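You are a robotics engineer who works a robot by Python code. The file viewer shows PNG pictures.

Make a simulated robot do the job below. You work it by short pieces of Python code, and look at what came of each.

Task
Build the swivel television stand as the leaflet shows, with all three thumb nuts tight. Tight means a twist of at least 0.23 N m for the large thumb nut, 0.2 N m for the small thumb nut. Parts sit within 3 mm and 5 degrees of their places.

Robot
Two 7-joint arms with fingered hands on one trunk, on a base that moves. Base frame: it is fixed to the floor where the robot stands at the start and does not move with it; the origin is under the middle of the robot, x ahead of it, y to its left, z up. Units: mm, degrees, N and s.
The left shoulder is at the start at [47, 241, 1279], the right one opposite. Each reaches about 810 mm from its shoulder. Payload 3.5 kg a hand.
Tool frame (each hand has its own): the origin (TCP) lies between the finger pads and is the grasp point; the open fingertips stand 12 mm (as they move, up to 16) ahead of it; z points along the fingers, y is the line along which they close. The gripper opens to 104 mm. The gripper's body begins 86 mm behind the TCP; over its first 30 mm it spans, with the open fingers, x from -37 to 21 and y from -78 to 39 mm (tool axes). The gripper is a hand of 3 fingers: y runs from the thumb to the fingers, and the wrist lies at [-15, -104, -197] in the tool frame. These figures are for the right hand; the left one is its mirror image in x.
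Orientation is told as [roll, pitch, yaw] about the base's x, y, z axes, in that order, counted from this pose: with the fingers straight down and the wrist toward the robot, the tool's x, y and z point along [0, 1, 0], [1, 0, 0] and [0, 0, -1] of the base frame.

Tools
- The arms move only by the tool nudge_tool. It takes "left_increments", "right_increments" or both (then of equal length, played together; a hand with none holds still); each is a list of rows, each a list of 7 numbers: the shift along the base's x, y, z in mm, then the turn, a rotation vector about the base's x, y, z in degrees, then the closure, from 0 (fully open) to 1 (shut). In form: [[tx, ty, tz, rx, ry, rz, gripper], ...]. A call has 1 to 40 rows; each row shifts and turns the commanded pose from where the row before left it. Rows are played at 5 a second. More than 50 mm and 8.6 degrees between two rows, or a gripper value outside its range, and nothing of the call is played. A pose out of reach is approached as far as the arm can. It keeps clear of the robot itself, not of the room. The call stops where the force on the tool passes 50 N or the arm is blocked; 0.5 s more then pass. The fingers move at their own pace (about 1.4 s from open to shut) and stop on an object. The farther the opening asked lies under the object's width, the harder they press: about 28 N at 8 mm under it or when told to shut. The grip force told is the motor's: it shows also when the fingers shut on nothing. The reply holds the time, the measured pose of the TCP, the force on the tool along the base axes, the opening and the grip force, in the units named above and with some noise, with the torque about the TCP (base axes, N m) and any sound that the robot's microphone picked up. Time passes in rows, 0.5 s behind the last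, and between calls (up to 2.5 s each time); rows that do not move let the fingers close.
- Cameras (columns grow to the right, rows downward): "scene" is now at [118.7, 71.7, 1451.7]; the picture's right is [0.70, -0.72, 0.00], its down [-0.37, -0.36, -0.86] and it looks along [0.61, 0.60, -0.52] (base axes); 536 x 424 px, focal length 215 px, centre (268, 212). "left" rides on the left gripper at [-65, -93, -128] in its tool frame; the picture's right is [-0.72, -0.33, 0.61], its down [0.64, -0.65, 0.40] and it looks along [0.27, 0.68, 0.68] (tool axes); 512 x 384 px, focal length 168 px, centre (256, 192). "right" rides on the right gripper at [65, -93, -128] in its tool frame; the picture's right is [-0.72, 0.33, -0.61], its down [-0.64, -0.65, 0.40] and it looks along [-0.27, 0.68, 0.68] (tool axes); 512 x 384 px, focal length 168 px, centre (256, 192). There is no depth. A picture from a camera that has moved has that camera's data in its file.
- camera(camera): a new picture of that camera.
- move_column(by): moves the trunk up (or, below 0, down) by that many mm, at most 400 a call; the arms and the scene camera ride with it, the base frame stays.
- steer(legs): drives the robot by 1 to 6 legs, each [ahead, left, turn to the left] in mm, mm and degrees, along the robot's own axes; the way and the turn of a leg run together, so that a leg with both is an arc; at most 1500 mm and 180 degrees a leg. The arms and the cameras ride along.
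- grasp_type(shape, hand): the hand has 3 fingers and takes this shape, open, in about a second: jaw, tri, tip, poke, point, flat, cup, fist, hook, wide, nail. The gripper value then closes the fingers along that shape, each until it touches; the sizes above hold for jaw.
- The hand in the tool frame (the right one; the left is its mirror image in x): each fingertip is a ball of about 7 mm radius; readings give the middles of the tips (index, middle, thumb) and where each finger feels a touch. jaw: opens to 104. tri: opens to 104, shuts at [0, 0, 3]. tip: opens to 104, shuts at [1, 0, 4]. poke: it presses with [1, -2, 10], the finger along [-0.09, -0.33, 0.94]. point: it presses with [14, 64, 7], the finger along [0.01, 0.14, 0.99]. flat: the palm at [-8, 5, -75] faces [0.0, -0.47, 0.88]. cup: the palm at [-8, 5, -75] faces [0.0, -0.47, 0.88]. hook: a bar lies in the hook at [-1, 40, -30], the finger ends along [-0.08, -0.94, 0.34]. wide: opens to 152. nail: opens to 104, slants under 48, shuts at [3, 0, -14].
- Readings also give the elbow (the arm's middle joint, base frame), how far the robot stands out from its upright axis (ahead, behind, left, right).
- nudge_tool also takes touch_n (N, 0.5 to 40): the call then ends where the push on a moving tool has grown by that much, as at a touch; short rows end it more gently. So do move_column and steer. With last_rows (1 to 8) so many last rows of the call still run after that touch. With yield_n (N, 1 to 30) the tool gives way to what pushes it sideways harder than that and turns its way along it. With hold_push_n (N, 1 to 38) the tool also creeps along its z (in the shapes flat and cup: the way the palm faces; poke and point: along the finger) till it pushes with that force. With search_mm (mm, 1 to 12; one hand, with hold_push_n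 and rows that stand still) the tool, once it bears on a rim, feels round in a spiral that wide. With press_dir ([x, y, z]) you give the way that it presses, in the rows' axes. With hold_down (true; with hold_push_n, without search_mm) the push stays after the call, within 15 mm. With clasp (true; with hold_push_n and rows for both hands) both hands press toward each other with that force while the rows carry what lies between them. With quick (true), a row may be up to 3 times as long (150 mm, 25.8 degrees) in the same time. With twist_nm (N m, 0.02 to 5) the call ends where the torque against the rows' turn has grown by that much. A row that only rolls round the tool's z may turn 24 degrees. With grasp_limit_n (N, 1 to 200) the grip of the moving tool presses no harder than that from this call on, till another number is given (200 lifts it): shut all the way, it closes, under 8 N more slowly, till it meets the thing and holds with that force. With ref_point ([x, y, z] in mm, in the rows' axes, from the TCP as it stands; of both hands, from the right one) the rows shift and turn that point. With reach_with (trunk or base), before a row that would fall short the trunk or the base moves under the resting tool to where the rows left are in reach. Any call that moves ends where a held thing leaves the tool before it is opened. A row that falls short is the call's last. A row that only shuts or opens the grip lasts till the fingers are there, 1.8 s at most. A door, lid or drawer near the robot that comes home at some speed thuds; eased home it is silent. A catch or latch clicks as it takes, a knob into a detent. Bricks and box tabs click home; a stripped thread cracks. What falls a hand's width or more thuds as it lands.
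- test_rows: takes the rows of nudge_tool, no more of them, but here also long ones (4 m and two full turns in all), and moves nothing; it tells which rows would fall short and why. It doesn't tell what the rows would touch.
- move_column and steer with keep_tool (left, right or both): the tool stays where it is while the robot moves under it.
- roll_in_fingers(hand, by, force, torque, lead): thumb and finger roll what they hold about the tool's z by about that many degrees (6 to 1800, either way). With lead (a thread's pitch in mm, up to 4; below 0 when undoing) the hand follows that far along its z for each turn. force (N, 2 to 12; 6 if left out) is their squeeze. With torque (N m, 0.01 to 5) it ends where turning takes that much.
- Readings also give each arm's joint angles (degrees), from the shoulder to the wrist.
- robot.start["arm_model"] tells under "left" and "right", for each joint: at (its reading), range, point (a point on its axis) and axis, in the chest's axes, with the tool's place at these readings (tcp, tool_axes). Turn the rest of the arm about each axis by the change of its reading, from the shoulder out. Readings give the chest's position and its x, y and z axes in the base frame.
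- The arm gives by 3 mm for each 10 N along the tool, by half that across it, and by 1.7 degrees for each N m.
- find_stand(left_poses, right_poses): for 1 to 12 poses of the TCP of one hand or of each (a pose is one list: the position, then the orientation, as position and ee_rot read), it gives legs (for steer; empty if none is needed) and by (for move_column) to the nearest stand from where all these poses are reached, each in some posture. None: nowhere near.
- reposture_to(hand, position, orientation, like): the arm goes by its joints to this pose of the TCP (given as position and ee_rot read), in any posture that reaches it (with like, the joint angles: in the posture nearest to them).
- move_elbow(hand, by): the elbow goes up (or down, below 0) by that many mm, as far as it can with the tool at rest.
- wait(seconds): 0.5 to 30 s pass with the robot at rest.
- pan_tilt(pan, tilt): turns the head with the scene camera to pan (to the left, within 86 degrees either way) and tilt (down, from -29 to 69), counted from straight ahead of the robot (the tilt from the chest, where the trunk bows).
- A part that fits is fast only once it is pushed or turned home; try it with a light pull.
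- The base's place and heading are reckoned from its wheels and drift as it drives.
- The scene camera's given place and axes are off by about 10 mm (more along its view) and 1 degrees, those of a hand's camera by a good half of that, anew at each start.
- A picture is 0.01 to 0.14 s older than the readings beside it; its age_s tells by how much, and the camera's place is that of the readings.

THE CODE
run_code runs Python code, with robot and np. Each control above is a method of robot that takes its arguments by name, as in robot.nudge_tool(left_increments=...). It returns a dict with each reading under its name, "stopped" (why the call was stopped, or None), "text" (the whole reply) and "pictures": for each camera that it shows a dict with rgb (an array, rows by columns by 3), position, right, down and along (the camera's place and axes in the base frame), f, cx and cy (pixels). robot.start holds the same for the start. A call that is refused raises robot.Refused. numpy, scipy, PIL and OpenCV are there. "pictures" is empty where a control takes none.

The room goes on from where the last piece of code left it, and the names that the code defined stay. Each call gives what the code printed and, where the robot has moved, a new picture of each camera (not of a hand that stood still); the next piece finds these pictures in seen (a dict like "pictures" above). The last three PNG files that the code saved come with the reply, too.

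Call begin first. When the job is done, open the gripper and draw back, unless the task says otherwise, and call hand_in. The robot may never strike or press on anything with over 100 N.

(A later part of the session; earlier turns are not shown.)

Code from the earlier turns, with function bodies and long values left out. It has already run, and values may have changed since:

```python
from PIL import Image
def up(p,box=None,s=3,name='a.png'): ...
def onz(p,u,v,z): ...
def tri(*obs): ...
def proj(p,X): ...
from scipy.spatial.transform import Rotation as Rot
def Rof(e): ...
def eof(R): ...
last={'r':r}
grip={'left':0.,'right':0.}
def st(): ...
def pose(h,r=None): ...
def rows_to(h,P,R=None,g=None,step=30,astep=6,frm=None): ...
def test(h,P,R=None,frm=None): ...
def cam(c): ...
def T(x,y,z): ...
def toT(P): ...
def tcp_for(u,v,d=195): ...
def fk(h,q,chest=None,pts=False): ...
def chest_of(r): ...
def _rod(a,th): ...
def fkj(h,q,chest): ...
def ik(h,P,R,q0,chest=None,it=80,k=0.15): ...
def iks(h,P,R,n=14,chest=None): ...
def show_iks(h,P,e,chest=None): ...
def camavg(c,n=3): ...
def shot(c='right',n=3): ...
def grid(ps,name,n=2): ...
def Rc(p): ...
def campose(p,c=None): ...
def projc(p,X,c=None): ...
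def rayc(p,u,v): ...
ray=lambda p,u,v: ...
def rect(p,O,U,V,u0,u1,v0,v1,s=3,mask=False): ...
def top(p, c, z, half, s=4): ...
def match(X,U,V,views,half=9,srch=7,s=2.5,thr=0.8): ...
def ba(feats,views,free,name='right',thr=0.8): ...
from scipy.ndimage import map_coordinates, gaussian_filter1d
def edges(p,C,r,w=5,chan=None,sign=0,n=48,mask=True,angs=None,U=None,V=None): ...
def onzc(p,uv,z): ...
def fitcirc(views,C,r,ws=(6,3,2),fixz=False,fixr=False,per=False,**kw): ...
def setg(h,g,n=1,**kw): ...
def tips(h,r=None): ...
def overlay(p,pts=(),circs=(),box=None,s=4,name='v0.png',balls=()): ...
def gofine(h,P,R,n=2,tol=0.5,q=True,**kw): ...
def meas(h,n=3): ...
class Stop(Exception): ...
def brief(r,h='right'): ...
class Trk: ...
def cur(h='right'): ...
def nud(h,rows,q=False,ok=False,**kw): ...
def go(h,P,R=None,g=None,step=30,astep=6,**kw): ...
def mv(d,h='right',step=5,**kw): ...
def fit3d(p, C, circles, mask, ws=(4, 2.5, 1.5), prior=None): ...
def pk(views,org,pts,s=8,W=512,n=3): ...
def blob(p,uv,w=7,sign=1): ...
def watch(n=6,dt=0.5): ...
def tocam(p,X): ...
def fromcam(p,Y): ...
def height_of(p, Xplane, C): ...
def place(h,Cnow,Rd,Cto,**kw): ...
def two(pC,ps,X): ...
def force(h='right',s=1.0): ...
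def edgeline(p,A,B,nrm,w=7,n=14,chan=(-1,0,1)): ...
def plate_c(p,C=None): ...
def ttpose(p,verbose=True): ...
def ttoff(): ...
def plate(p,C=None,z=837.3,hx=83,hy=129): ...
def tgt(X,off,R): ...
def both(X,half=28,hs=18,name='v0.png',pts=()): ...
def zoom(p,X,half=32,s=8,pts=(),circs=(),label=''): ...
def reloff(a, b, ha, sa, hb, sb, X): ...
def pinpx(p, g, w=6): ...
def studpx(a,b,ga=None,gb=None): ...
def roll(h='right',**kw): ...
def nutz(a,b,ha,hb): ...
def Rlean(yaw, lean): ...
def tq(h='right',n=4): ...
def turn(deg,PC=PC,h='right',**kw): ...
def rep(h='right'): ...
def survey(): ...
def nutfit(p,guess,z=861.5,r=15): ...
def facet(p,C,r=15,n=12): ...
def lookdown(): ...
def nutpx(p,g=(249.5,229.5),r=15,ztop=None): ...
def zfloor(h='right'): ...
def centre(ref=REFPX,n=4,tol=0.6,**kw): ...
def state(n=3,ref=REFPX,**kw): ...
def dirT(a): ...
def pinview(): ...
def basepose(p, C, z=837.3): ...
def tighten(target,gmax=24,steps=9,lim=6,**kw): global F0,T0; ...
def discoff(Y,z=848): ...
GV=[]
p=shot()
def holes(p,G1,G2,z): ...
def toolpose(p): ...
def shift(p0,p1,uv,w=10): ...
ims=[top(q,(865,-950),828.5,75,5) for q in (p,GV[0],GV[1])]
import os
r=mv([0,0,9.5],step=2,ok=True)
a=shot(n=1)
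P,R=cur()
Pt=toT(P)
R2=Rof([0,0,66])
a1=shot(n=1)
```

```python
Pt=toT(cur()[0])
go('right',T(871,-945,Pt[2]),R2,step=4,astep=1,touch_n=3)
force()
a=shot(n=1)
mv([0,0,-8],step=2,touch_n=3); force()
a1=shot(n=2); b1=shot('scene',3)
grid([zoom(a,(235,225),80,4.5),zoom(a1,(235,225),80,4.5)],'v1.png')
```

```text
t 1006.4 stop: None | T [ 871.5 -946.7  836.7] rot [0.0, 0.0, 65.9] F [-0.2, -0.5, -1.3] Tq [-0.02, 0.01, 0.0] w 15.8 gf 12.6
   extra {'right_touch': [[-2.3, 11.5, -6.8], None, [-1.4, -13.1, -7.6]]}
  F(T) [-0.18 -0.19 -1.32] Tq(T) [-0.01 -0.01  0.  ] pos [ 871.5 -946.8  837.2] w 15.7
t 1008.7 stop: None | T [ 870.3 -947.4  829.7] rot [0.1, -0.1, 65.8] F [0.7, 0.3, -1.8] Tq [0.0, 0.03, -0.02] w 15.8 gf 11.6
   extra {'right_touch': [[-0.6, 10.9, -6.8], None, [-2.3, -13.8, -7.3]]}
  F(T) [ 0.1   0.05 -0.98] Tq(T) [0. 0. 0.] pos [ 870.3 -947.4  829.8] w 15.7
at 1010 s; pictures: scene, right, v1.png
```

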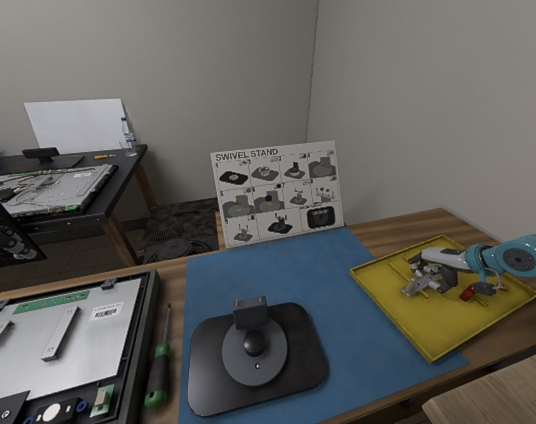

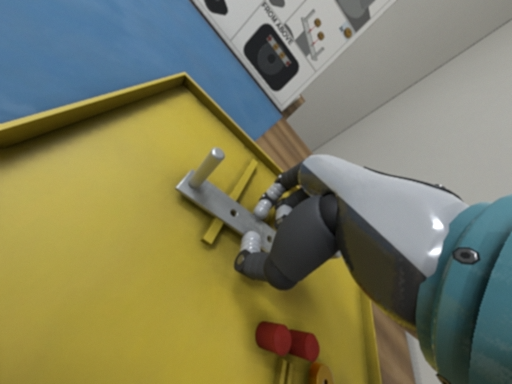

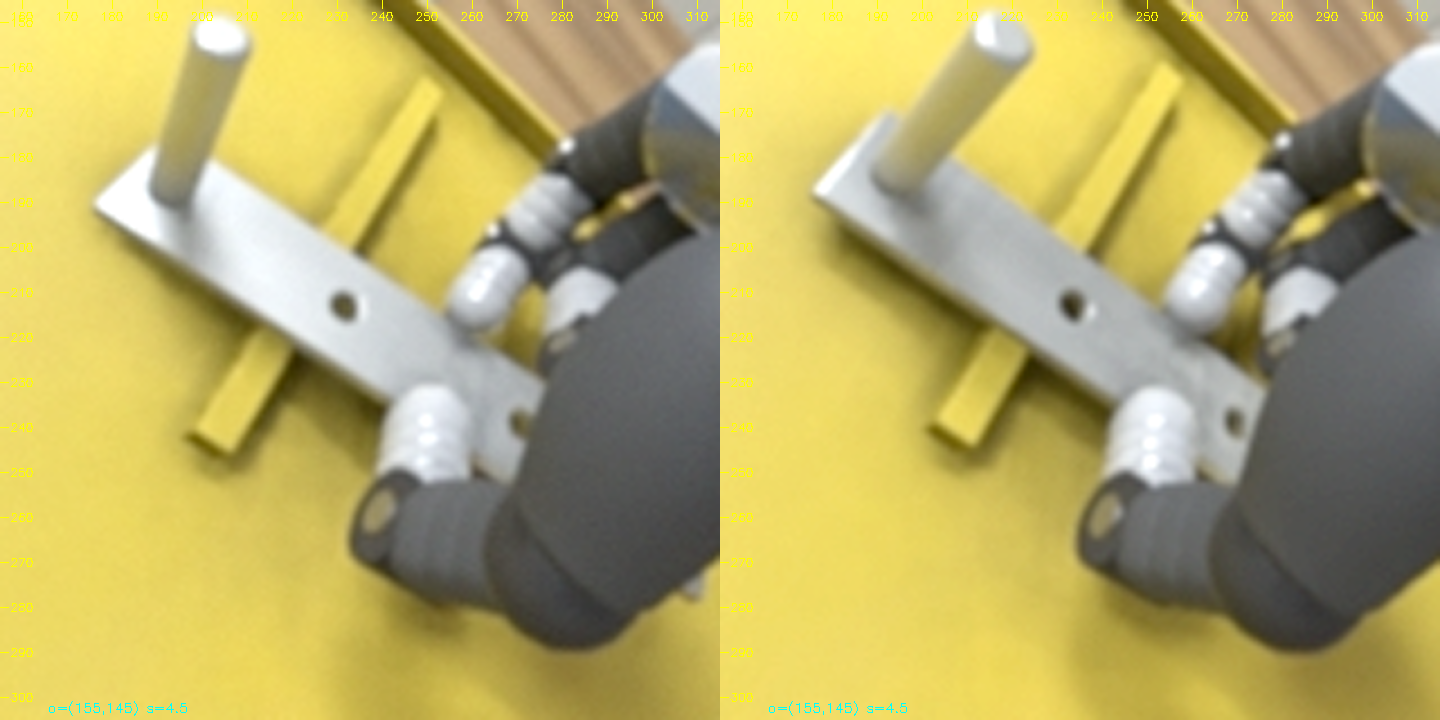

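```python
for i in range(5):
    mv([0,0,-1.2],q=True); F=force(s=0.6)
    if F[2]>0.2: break
ZR=cur()[0][2]
a0=shot(n=2)
setg('right',0.66,3)
force()
a1=shot(n=2)
mv([0,0,70],step=8)
a2=shot()
grid([zoom(a0,(235,225),80,4.5),zoom(a1,(235,225),80,4.5)],'v1.png')
Image.fromarray(top(a2,(870,-945),837,90,4)).save('v2.png')
```

```text
F(T) [ 0.54 -0.36 -0.04] Tq(T) [ 0.03 -0.01  0.03] pos [ 870.4 -946.7  828.3] w 15.6
  F(T) [ 0.02 -0.21  1.92] Tq(T) [ 0.05 -0.01 -0.01] pos [ 870.4 -946.7  828.1] w 15.9
g 0.66 w 36.1 gf 0.0 [[2.9, 24.1, -14.4], [-9.3, -3.0, -48.4], [2.0, -25.9, -14.1]] F [-0.7, -0.4, 1.0]
  F(T) [-0.03  0.13 -0.12] Tq(T) [-0.01 -0.01  0.01] pos [ 870.9 -946.   826.7] w 36.2
t 1016.7 stop: None | T [ 871.8 -946.2  897.1] rot [0.1, 0.0, 65.8] F [-0.1, -0.4, -0.1] Tq [0.02, 0.03, 0.01] w 36.2 gf 0.0
at 1017 s; pictures: scene, right, v1.png, v2.png
```

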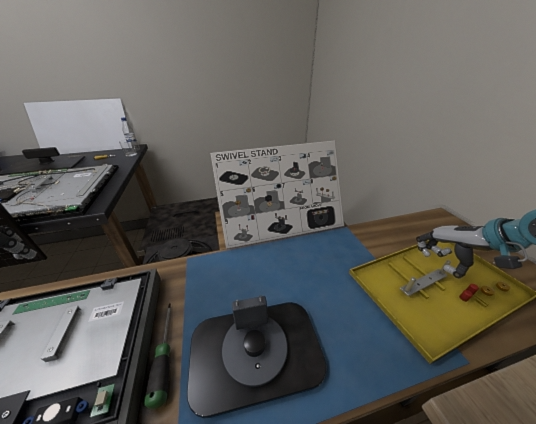

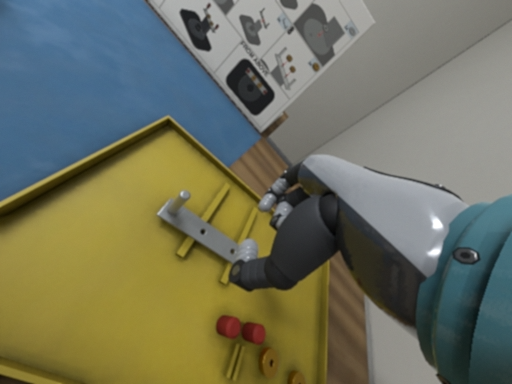

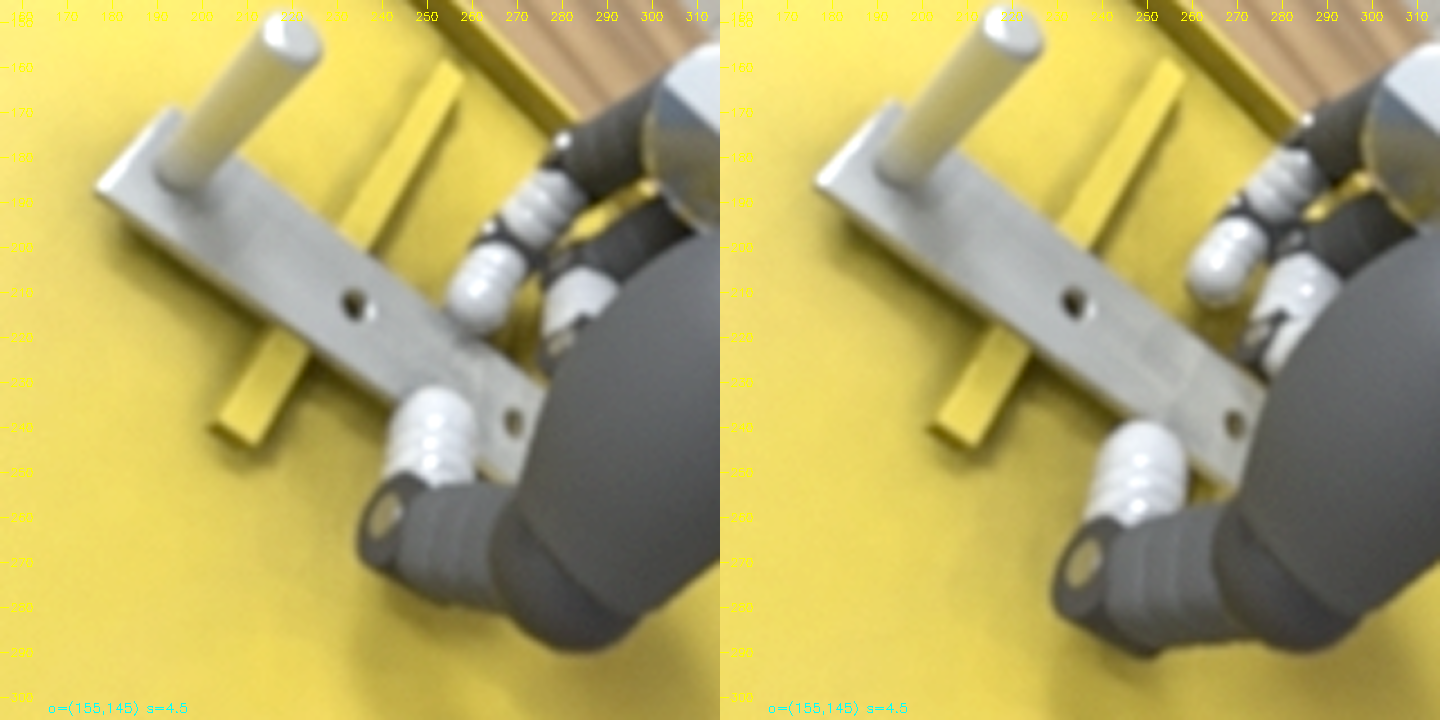

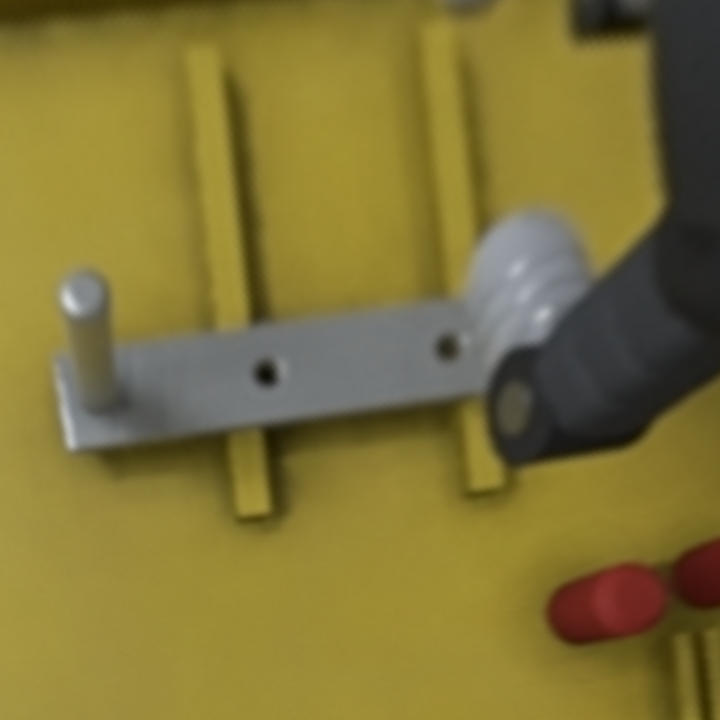

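```python
go('right',T(925,-985,925),Rof([0,0,66]),step=20,q=True); a3=shot()
BV=[a1,a2,a3]
B1,_=fitcirc(BV,T(867,-926.5,837),3.3,ws=(3,2,1.5),chan=[0,0,1],sign=1,mask=False,per=True)
B2,_=fitcirc(BV,T(873,-972,837),3.3,ws=(3,2,1.5),chan=[0,0,1],sign=1,mask=False,per=True)
BC=(B1+B2)/2; d=B1-B2; YB=np.degrees(np.arctan2(d[1],d[0]))-90; print(toT(BC),np.linalg.norm(d),YB)
go('right',T(900,-900,1010),Rof([0,0,60]),step=25,q=True)
r=robot.grasp_type(shape='jaw',hand='right'); last['r']=r; grip['right']=0
setg('right',0.55,2,grasp_limit_n=200)
go('right',T(925,-545,1010),Rof([0,0,56]),step=35,q=True)
NV=[]
for X in [(945,-545,985),(905,-515,985),(882,-487,975)]:
    go('right',T(*X),Rof([0,0,56]),step=15,touch_n=5); NV.append(shot())
grid([top(q,(881,-487),937.5,45,6) for q in NV],'studs.png',3)
```

```text
circle [ 866.04 -921.53  837.99] r 2.89 n 144 views 3 mad 0.17
     [ 866.13 -921.25] 2.9 48
     [ 866.12 -921.55] 2.81 48
     [ 865.82 -921.78] 3.0 48
circle [ 873.41 -970.73  836.75] r 5.42 n 74 views 3 mad 0.40
     [ 873.72 -969.18] 4.33 22
     [ 873.47 -970.86] 5.58 31
     [ 872.76 -968.98] 4.03 21
[ 869.72 -946.13  837.37] 49.76998559220527 68.5200133913115
g 0.55 w 47.6 gf 0.0 [[6.0, 31.0, 4.7], [-11.5, 30.1, 4.2], [-0.1, -32.7, 2.5]] F [0.2, 0.6, -0.7]
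t 1026.3 stop: None | T [ 945.1 -546.2  983.8] rot [-0.2, 0.2, 56.3] F [-0.5, -0.8, 0.4] Tq [-0.02, 0.0, -0.05] w 46.3 gf 0.0
t 1028.8 stop: None | T [ 904.3 -515.5  984.9] rot [0.3, 0.0, 56.2] F [-0.8, 0.0, 0.0] Tq [-0.03, 0.02, -0.02] w 46.3 gf 0.0
t 1030.7 stop: None | T [ 882.8 -485.1  974.7] rot [0.3, 0.0, 56.2] F [-0.2, -0.1, -0.7] Tq [0.0, 0.02, -0.01] w 46.3 gf 0.0
at 1031 s; pictures: scene, right, studs.png
```

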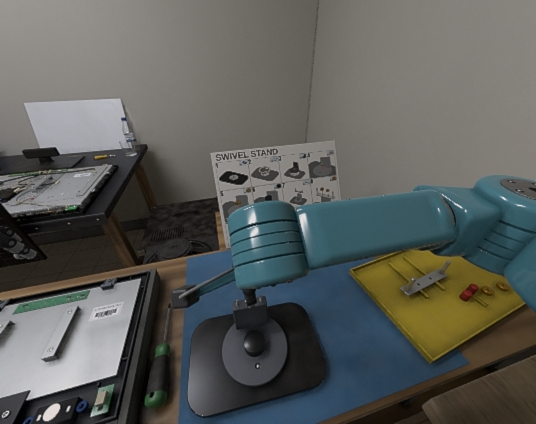

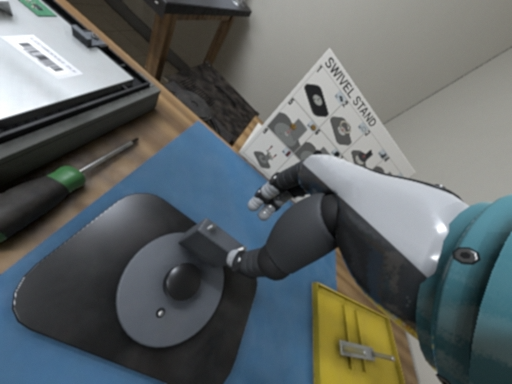

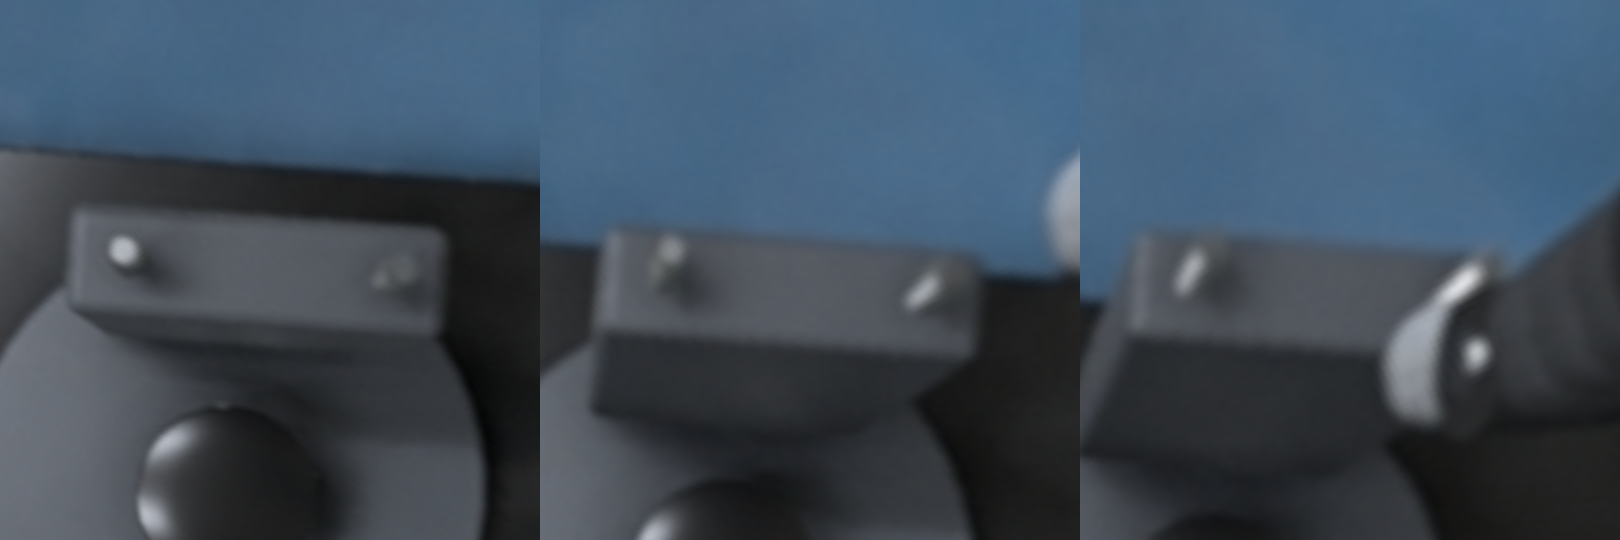

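```python
B2,_=fitcirc(BV,T(872.5,-967.5,838),3.0,ws=(2,1.5),chan=[0,0,1],sign=1,mask=False,per=True)
BC=(B1+B2)/2; d=B1-B2; YB=np.degrees(np.arctan2(d[1],d[0]))-90; print(toT(BC),np.linalg.norm(d),YB)
def ledge(p,A,B,nrm,w=2.5,n=20,chan=None,sign=0,thr=0.5):
    im=p['rgb'].astype(float); out=[]; rr=np.arange(-w,w+0.01,0.2)
    for t in np.linspace(0,1,n):
        C=A+(B-A)*t; uv=projc(p,C+rr[:,None]*nrm)
        pr=np.stack([map_coordinates(im[...,k],[uv[:,1]-.5,uv[:,0]-.5],order=1) for k in range(3)],1)
        g=gaussian_filter1d(pr,2.5,axis=0,order=1,mode='nearest')
        g=np.linalg.norm(g,axis=1) if chan is None else (g@np.array(chan))*sign
        i=g.argmax()
        if i<2 or i>len(rr)-3 or g[i]<thr: continue
        tt=0.5*(g[i-1]-g[i+1])/(g[i-1]-2*g[i]+g[i+1]-1e-9)
        out.append(projc(p,C+(rr[i]+0.2*tt)*nrm))
    return np.array(out).reshape(-1,2)
NC=T(882.45,-485.75,924); TH=-4.35
nx,ny=dirT(TH),dirT(TH+90)
for z in (922,924,926):
  print('z',z)
  for q in NV:
    C=np.r_[NC[:2],z]; o=[]
    for nm,A,B,nr,ref in [('front',-9*nx+28*ny,-9*nx-15*ny,-nx,9),('back',9*nx+28*ny,9*nx-10*ny,nx,9),('left',34*ny-6*nx,34*ny+6*nx,ny,34),('right',-34*ny-6*nx,-34*ny+6*nx,-ny,34)]:
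        e=ledge(q,C+A,C+B,nr,w=3)
        o.append('%s %.2f(%d)'%(nm,np.median((onzc(q,e,z)-C)@nr) if len(e) else 0,len(e)))
    print('  ',o)
grid([zoom(q,NC,45,6,circs=[(NC+23*ny+[0,0,13.5],2.5),(NC-23*ny+[0,0,13.5],2.5),(NC+23*ny,2.5),(NC-23*ny,2.5)],pts=[NC+a_*9*nx+b_*34*ny for a_ in(-1,1) for b_ in (-1,1)]) for q in NV],'neck.png',3)
```

```text
circle [ 872.47 -966.55  838.03] r 2.83 n 144 views 3 mad 0.18
     [ 872.66 -966.33] 2.94 48
     [ 872.54 -966.49] 2.78 48
     [ 872.16 -966.91] 2.8 48
[ 869.25 -944.04  838.01] 45.48431711848781 68.13507742050905
z 922
   ['front 8.92(20)', 'back 10.04(20)', 'left 34.05(20)', 'right 33.91(20)']
   ['front 9.41(20)', 'back 10.03(20)', 'left 33.70(20)', 'right 35.38(20)']
   ['front 8.04(20)', 'back 11.08(20)', 'left 32.16(20)', 'right 33.15(19)']
z 924
   ['front 9.05(20)', 'back 9.71(20)', 'left 33.80(20)', 'right 33.44(20)']
   ['front 10.00(20)', 'back 9.30(20)', 'left 33.71(20)', 'right 34.67(20)']
   ['front 8.88(20)', 'back 10.32(20)', 'left 32.43(20)', 'right 32.12(20)']
z 926
   ['front 9.20(20)', 'back 9.37(20)', 'left 33.55(20)', 'right 32.99(20)']
   ['front 10.57(20)', 'back 8.57(20)', 'left 33.72(20)', 'right 34.02(20)']
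   ['front 9.73(20)', 'back 9.21(20)', 'left 32.78(20)', 'right 31.99(20)']
at 1031 s; pictures: neck.png
```

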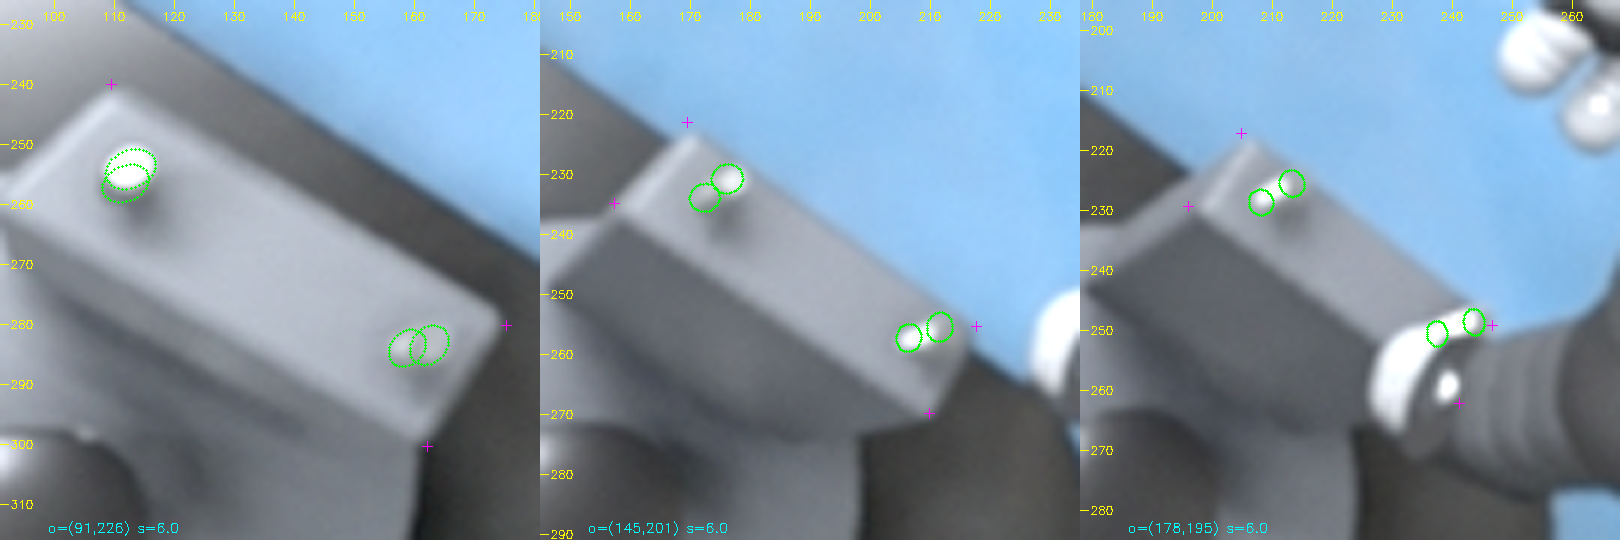

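```python
RX=Rot.from_rotvec([-2.5,0,0],degrees=True).as_matrix()
go('right',T(882,-487,1010),Rof([0,0,56]),step=20,q=True)
RG=Rof([0,0,YB])@RX
go('right',T(869,-900,1000),RG,step=35,q=True)
P=tgt(BC,[0,-0.8,0],RG); P[2]=900
go('right',P,RG,step=25,q=True)
P[2]=852; go('right',P,RG,step=8,touch_n=3)
force()
a,b=both(BC,half=50,hs=30,pts=[B1,B2,BC])
def holes(p,G1,G2,z,r=2.85):
    H1,_=fitcirc([p],np.r_[G1[:2],z],r,ws=(3,2,1.5),chan=[0,0,1],sign=1,mask=False,fixz=True,fixr=True)
    H2,_=fitcirc([p],np.r_[G2[:2],z],r,ws=(3,2,1.5),chan=[0,0,1],sign=1,mask=False,fixz=True,fixr=True)
    return H1,H2
H1,H2=holes(a,B1,B2,838); P_,R_=pose('right'); print('tool',(H1-P_)@R_,(H2-P_)@R_,((H1+H2)/2-P_)@R_)
print([toT(x).round(1) for x in tips('right')])
```

```text
t 1038.2 stop: None | T [ 869.  -944.1  852.2] rot [-0.3, -2.4, 68.1] F [0.1, 0.5, 0.1] Tq [-0.01, 0.0, -0.03] w 46.3 gf 0.1
  F(T) [ 0.16 -0.14  0.14] Tq(T) [-0.02  0.02 -0.01] pos [ 868.9 -944.   852.3] w 46.3
circle [ 865.25 -920.75  838.  ] r 2.85 n 48 views 1 mad 0.16
circle [ 871.64 -965.41  838.  ] r 2.85 n 48 views 1 mad 0.27
tool [23.63 -0.95 14.15] [-21.49  -0.92  14.39] [ 1.07 -0.94 14.27]
[array([ 898.9, -933.7,  848.9]), array([ 900.5, -951.2,  849.4]), array([ 839. , -948.4,  848.2])]
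at 1039 s; pictures: scene, right, v0.png
```

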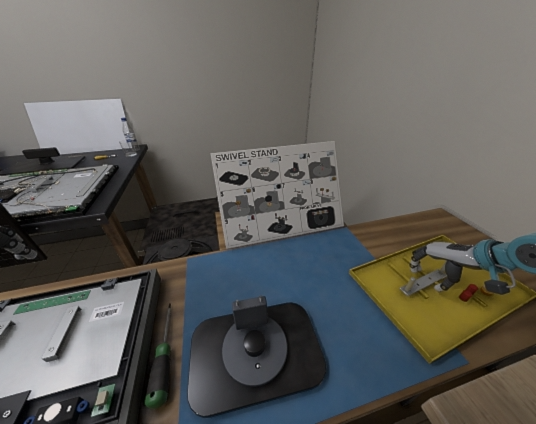

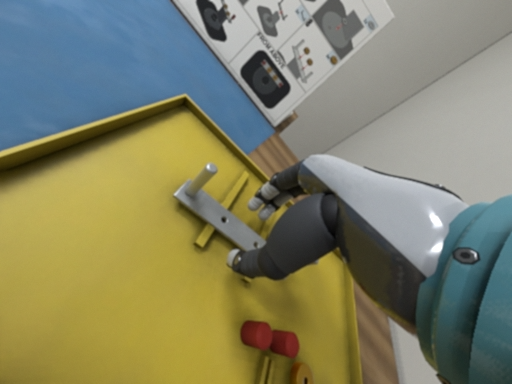

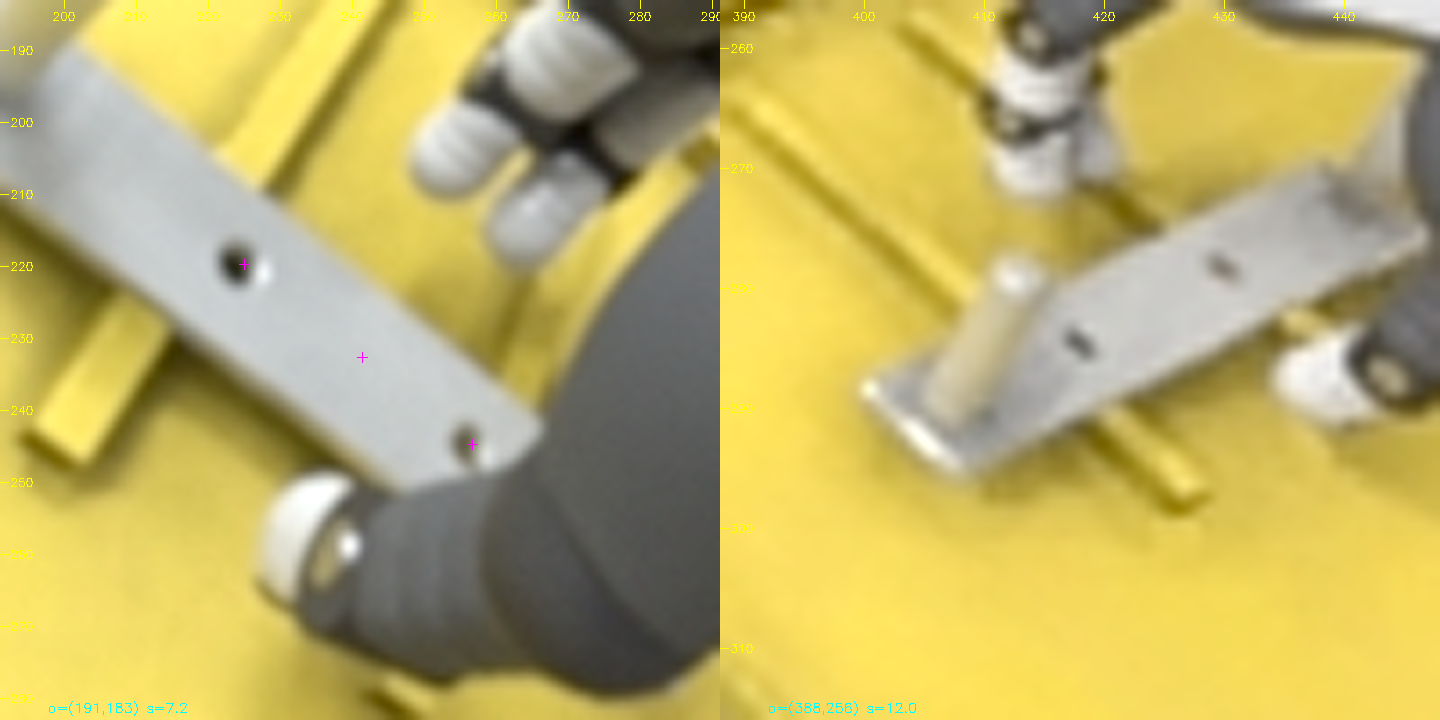

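```python
setg('right',0.66,2)
mv(cur()[1]@np.array([1.0,0,0])*[1,1,0]+[0,0,-11],step=2.5,touch_n=3); force(s=0.6)
zfloor()
print(last['r'].get('right_touch'),[toT(x).round(1) for x in tips('right')])
mv([0,0,1.3],q=True); force(s=0.6)
a0=shot()
r=setg('right',0.92,4,grasp_limit_n=6); print(r.get('right_touch'))
r=setg('right',0.92,3,grasp_limit_n=11); print(r.get('right_touch'))
force()
a1=shot()
grid([zoom(a0,(235,205),70,720/140),zoom(a1,(235,205),70,720/140)],'v1.png')
```

```text
g 0.66 w 34.3 gf 0.0 [[5.3, 24.0, 3.9], [-11.2, 24.9, 3.4], [-0.3, -25.7, 4.5]] F [0.2, 0.1, 0.0]
t 1041.5 stop: None | T [ 869.9 -943.2  841.7] rot [-0.3, -2.4, 68.1] F [0.2, 0.2, -0.1] Tq [-0.01, 0.0, 0.01] w 34.2 gf 0.1
  F(T) [-0.21 -0.25  0.2 ] Tq(T) [-0.02 -0.01  0.01] pos [ 869.8 -943.1  841.7] w 34.2
  F(T) [ 0.12  0.08 -0.11] Tq(T) [ 0.01 -0.05 -0.04] pos [ 869.7 -943.2  841.7] w 34.2
  F(T) [0.07 0.1  0.05] Tq(T) [-0.03 -0.01  0.03] pos [ 870.6 -943.5  840.3] w 34.2
  F(T) [ 0.03 -0.12  0.12] Tq(T) [-0.01  0.    0.03] pos [ 870.1 -943.6  839.2] w 34.2
  F(T) [-0.18 -0.14 -0.46] Tq(T) [ 0.01 -0.   -0.01] pos [ 869.5 -943.3  838.9] w 34.2
  F(T) [-0.21  0.14  0.81] Tq(T) [0.02 0.05 0.03] pos [ 870.5 -943.3  837.3] w 34.2
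[None, None, [4.1, -29.1, 11.6]] [array([ 893.6, -934.7,  834.4]), array([ 896.8, -950.9,  835. ]), array([ 845.3, -947.2,  831.7])]
  F(T) [-0.04  0.27 -0.15] Tq(T) [ 0.   -0.02  0.02] pos [ 868.6 -945.2  839.5] w 34.2
g 0.92 w 18.7 gf 5.9 [[6.2, 14.7, 4.6], [-10.8, 15.6, 3.8], [-0.3, -19.3, 3.0]] F [-1.1, 1.0, -0.6]
[[6.1, 10.6, 3.9], [-10.9, 10.6, 3.3], [0.2, -13.9, 2.9]]
g 0.92 w 17.0 gf 11.1 [[5.3, 15.2, 5.4], [-10.8, 15.6, 3.8], [-0.3, -19.3, 3.0]] F [0.1, -1.1, -0.5]
[[5.9, 10.0, 3.7], [-11.0, 11.1, 3.8], [-0.2, -14.2, 2.6]]
  F(T) [-0.02  0.15  0.18] Tq(T) [ 0.02 -0.01  0.03] pos [ 868.6 -945.4  839.4] w 17.0
at 1052 s; pictures: scene, right, v1.png
```

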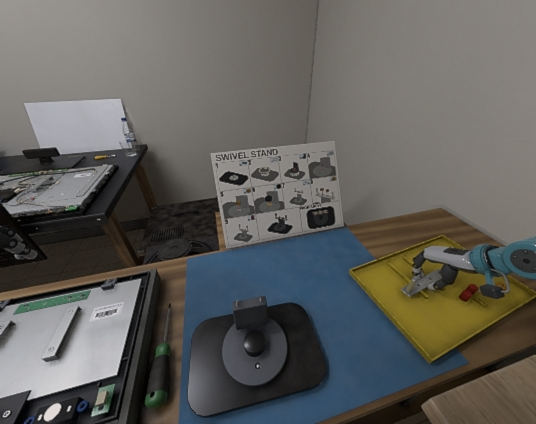

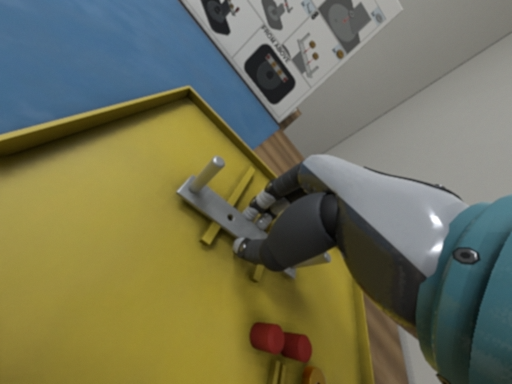

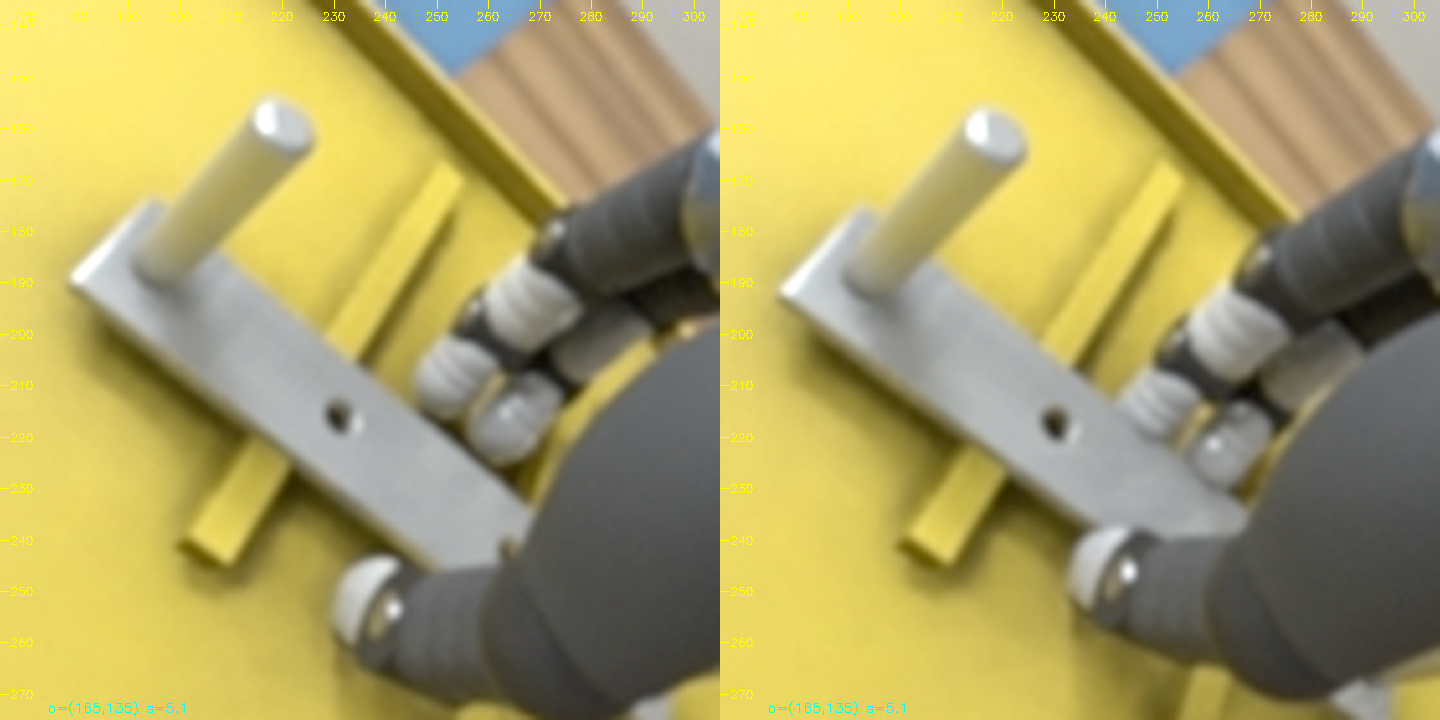

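```python
FE={'posttop':(218,162),'endcorner':(182,191),'postbase':(196,187),'hole1':(231,217),'rpost':(325,257),'rcorner':(291,273)}
def chk(a1,a):
    print([ (k,)+shift(a1,a,uv,5 if k in('hole1','rcorner','rpost') else 7) for k,uv in FE.items()])
r=mv([0,0,7],step=2); print(r.get('right_touch')); force()
a=shot(); chk(a1,a)
for i in range(2):
    nud('right',[[4,0,3,0,0,0,0.92],[-4,0,-3,0,0,0,0.92],[0,4,3,0,0,0,0.92],[0,-4,-3,0,0,0,0.92]],q=True)
force(s=4); a2=shot(); chk(a1,a2); print(last['r'].get('right_touch'))
grid([zoom(a1,(255,215),90,4),zoom(a2,(255,215),90,4)],'v1.png')
```

```text
t 1052.6 stop: None | T [ 868.6 -944.   845.2] rot [-0.2, -2.4, 68.1] F [-1.4, -0.5, -1.3] Tq [-0.02, 0.01, -0.03] w 16.9 gf 10.7
   extra {'right_touch': [[5.3, 9.5, 3.5], [-10.9, 10.7, 4.2], [-0.3, -13.9, 3.8]]}
[[5.3, 9.5, 3.5], [-10.9, 10.7, 4.2], [-0.3, -13.9, 3.8]]
  F(T) [ 0.02  0.14 -1.23] Tq(T) [-0.01  0.03  0.01] pos [ 868.8 -944.   845.3] w 16.9
[('posttop', array([-2.17,  0.42]), 0.98), ('endcorner', array([-0.71,  0.88]), 0.98), ('postbase', array([-0.97,  0.21]), 0.99), ('hole1', array([-0.48,  0.09]), 0.94), ('rpost', array([ 0.22, -0.24]), 0.99), ('rcorner', array([0.62, 0.09]), 0.97)]
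  F(T) [-0.06  0.06 -1.68] Tq(T) [-0.01  0.    0.02] pos [ 868.2 -943.9  846.3] w 16.7
[('posttop', array([ 0.63, -0.53]), 0.97), ('endcorner', array([ 0.3 , -0.82]), 0.97), ('postbase', array([ 0.17, -0.77]), 0.99), ('hole1', array([-0.14, -0.42]), 0.97), ('rpost', array([-0.85,  0.62]), 0.97), ('rcorner', array([-0.62,  0.71]), 0.96)]
[[5.8, 9.8, 3.8], [-11.0, 11.6, 4.3], [-0.1, -14.1, 3.0]]
at 1060 s; pictures: scene, right, v1.png
```

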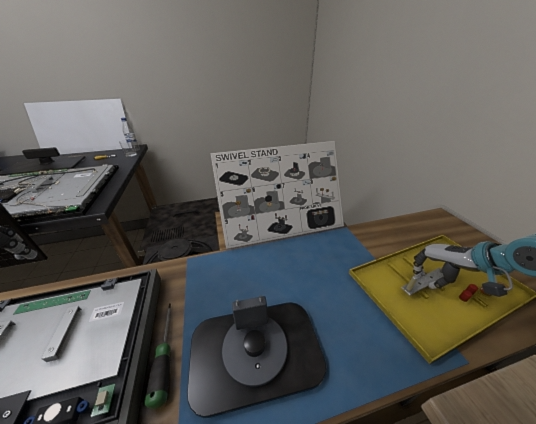

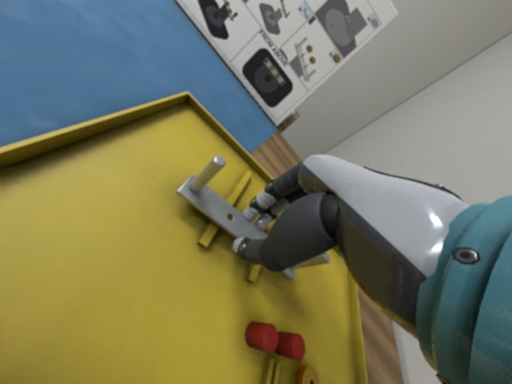

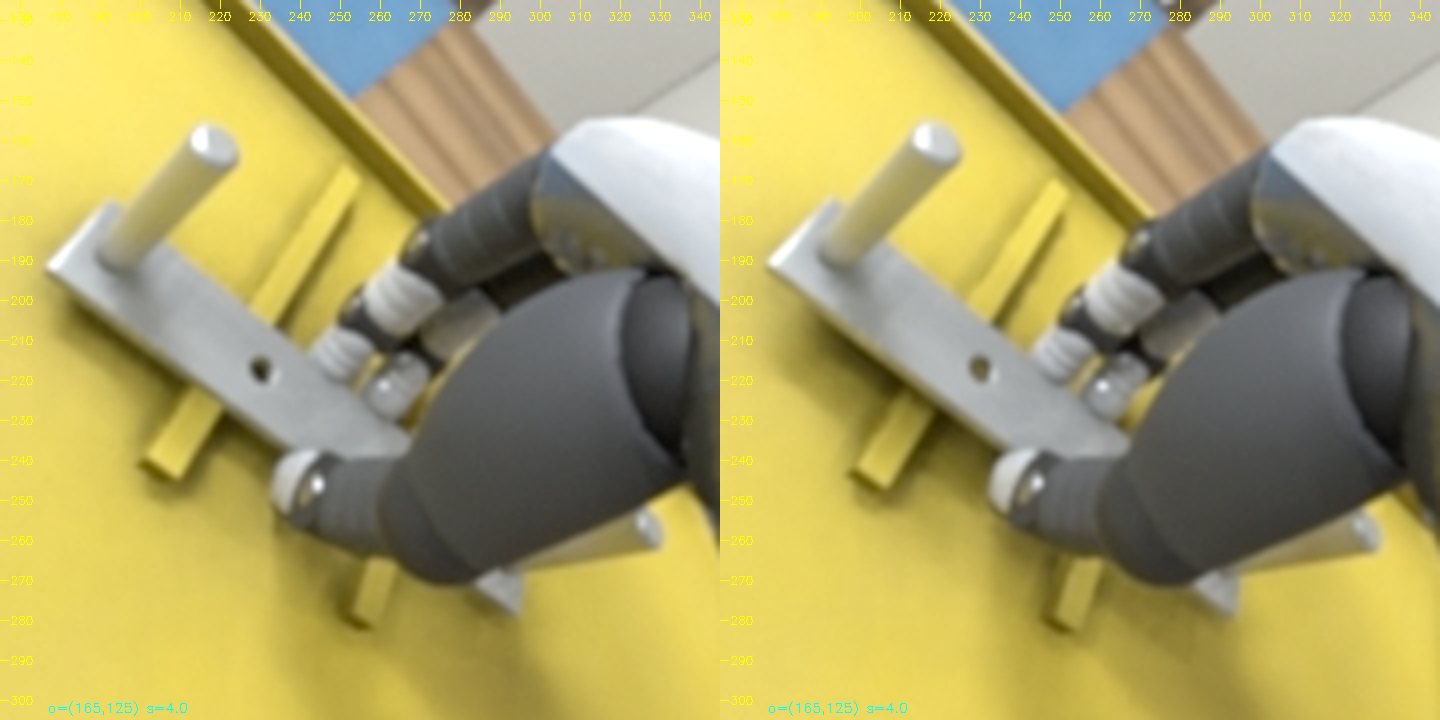

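```python
BA=a1
H1,_=fitcirc([BA],B1,2.85,ws=(3,2,1.5),chan=[0,0,1],sign=1,mask=False,fixz=True,fixr=True)
bx,by=dirT(YB-60),dirT(YB+30); C=H1-22.75*by
for it in range(2):
    E={}
    for nm,A,B,nr in [('frontL',-12*bx+72*by,-12*bx+14*by,-bx),('backL',12*bx+52*by,12*bx+18*by,bx),('endL',75*by-9*bx,75*by+9*bx,by),('frontR',-12*bx-64*by,-12*bx-72*by,-bx),('endR',-75*by-10*bx,-75*by-4*bx,-by)]:
        e=ledge(BA,C+A,C+B,nr,w=3,chan=[0,0,1],sign=-1); Q=onzc(BA,e,838)-C; E[nm]=Q
        print(nm,len(e),np.median(Q@nr).round(2),(Q@nr)[[1,len(Q)//2,-2]].round(2))
    break
im=zoom(BA,(255,215),90,6,pts=[C+i*12*bx+j*75*by for i in(-1,1) for j in(-1,1)],circs=[(C+22.75*by,2.85),(C-22.75*by,2.85),(C+65*by,5),(C+65*by+[0,0,42],5),(C-65*by+[0,0,42],5)])
Image.fromarray(im).save('br.png')
```

```text
circle [ 863.6  -923.14  837.99] r 2.85 n 48 views 1 mad 0.11
frontL 20 12.78 [13.13 12.76 12.36]
backL 20 12.52 [12.32 12.5  12.45]
endL 20 75.04 [74.69 75.07 75.46]
frontR 20 10.63 [10.94 10.61 10.5 ]
endR 20 76.07 [75.22 76.09 76.34]
at 1060 s; pictures: br.png
```

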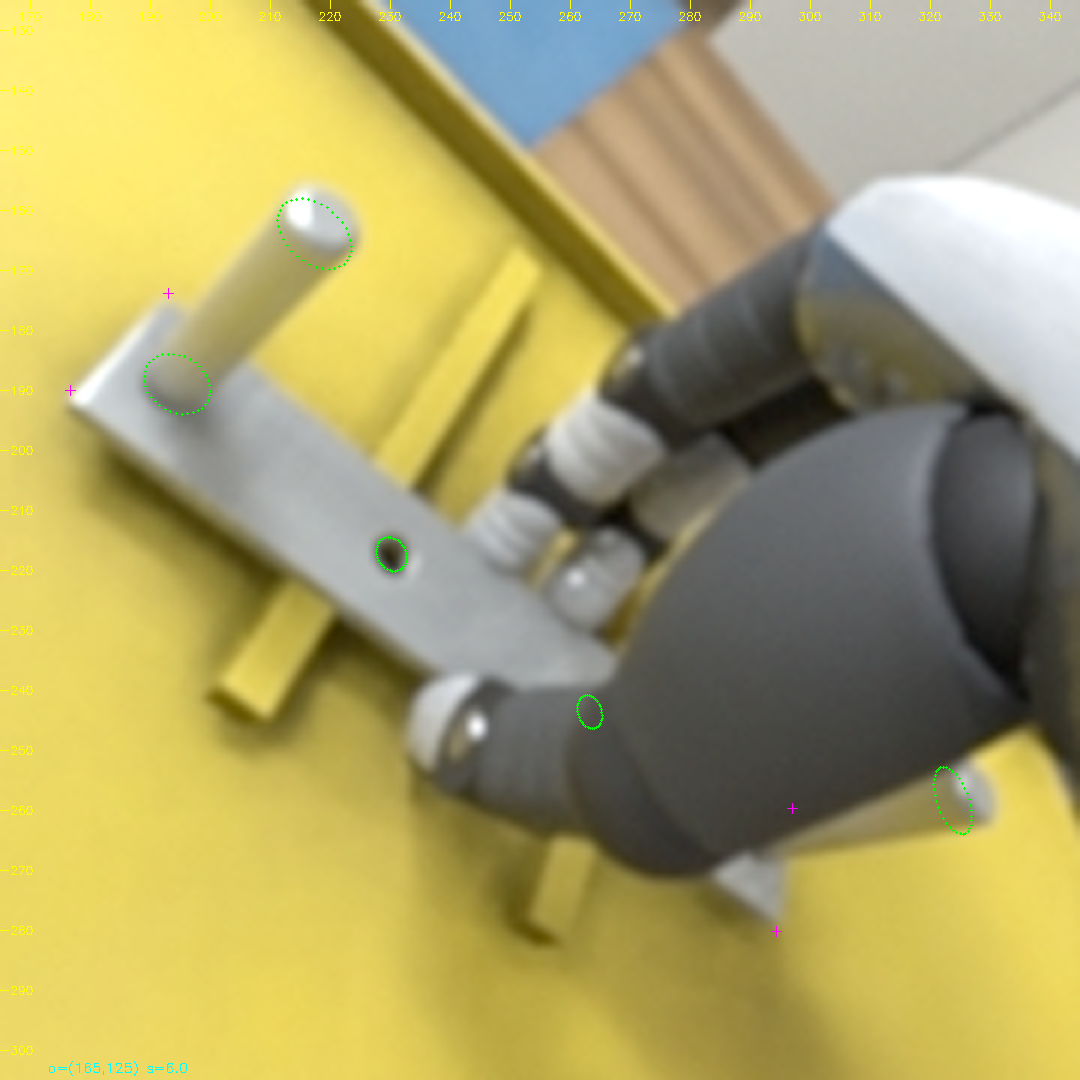

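```python
bx,by=dirT(YB-59),dirT(YB+31); C=H1-22.75*by; EZ=np.array([0,0,1.])
o,Rcam,_=campose(BA); BRc=Rcam.T@np.c_[bx,by,EZ]; BCc=(C-o)@Rcam
def brpose(p):
    o,R,_=campose(p); return o+R@BCc,R@BRc
def brdraw(p,C,R):
    pts=[C+R@[i*12.3,j*75,0] for i in(-1,1) for j in(-1,1)]
    circs=[(C+R@[0,22.75,0],2.85),(C+R@[0,-22.75,0],2.85),(C+R@[0,65,44],5),(C+R@[0,-65,44],5)]
    return pts,circs
P,R=cur(); 
go('right',P+[0,0,40],R,step=5,q=True)
a=shot(n=1); chk(BA,a)
go('right',P+[0,0,135],R,step=10,q=True)
a=shot(n=1); chk(BA,a); print(last['r'].get('right_touch'))
Cb,Rb=brpose(a); Rd=np.c_[nx,ny,EZ]@Rb.T; print(Rot.from_matrix(Rd).as_rotvec(degrees=True),toT(Cb))
place('right',Cb,Rd,NC+[0,0,55],step=12,astep=1)
force()
a=shot(); b=shot('scene',3); chk(BA,a); print(last['r'].get('right_touch'))
pts,circs=brdraw(a,*brpose(a))
def nkdraw(NC,nx,ny): return [NC+a_*9*nx+b_*33.5*ny for a_ in(-1,1) for b_ in (-1,1)],[(NC+22.9*ny+[0,0,13.5],2.5),(NC-22.9*ny+[0,0,13.5],2.5),(NC+22.9*ny,2.5)]
p2,c2=nkdraw(NC,nx,ny)
grid([zoom(a,(245,225),90,4,pts=pts+p2,circs=circs+c2),zoom(b,NC+[0,0,25],45,8)],'v1.png')
```

```text
[('posttop', array([-0.02,  1.49]), 0.89), ('endcorner', array([-0.68,  0.6 ]), 0.86), ('postbase', array([-0.39,  0.83]), 0.98), ('hole1', array([ 1.15, -1.84]), 0.76), ('rpost', array([-0.42, -0.19]), 0.95), ('rcorner', array([-8,  7]), 0.7035670876502991)]
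[('posttop', array([-0.63,  0.79]), 0.94), ('endcorner', array([-0.61,  0.13]), 0.87), ('postbase', array([-0.83,  0.22]), 0.97), ('hole1', array([-0.29, -0.09]), 0.94), ('rpost', array([0.01, 0.03]), 0.95), ('rcorner', array([0.88, 0.14]), 0.72)]
[[6.5, 10.1, 4.2], [-9.8, 11.2, 4.3], [0.8, -14.8, 3.3]]
[ -0.17   0.07 -13.62] [ 869.21 -943.8   979.47]
t 1072.4 stop: None | T [ 882.  -486.7  980.4] rot [-0.2, -2.5, 54.6] F [-0.7, 0.1, -1.2] Tq [-0.01, -0.02, 0.01] w 16.4 gf 11.4
   extra {'right_touch': [[3.8, 9.7, 3.7], [-11.4, 10.9, 4.3], [-0.4, -13.1, 3.1]]}
  F(T) [-0.18  0.05 -1.8 ] Tq(T) [-0.02 -0.    0.02] pos [ 882.1 -486.6  980.9] w 16.4
[('posttop', array([0.05, 1.46]), 0.94), ('endcorner', array([1.3 , 0.42]), 0.9), ('postbase', array([ 0.4 , -0.78]), 0.9), ('hole1', array([ 0.53, -0.39]), 0.85), ('rpost', array([-1.02,  0.93]), 0.87), ('rcorner', array([3.22, 1.89]), 0.43)]
[[4.6, 10.2, 3.7], [-11.1, 11.4, 3.8], [-0.4, -12.3, 2.7]]
at 1073 s; pictures: scene, right, v1.png
```

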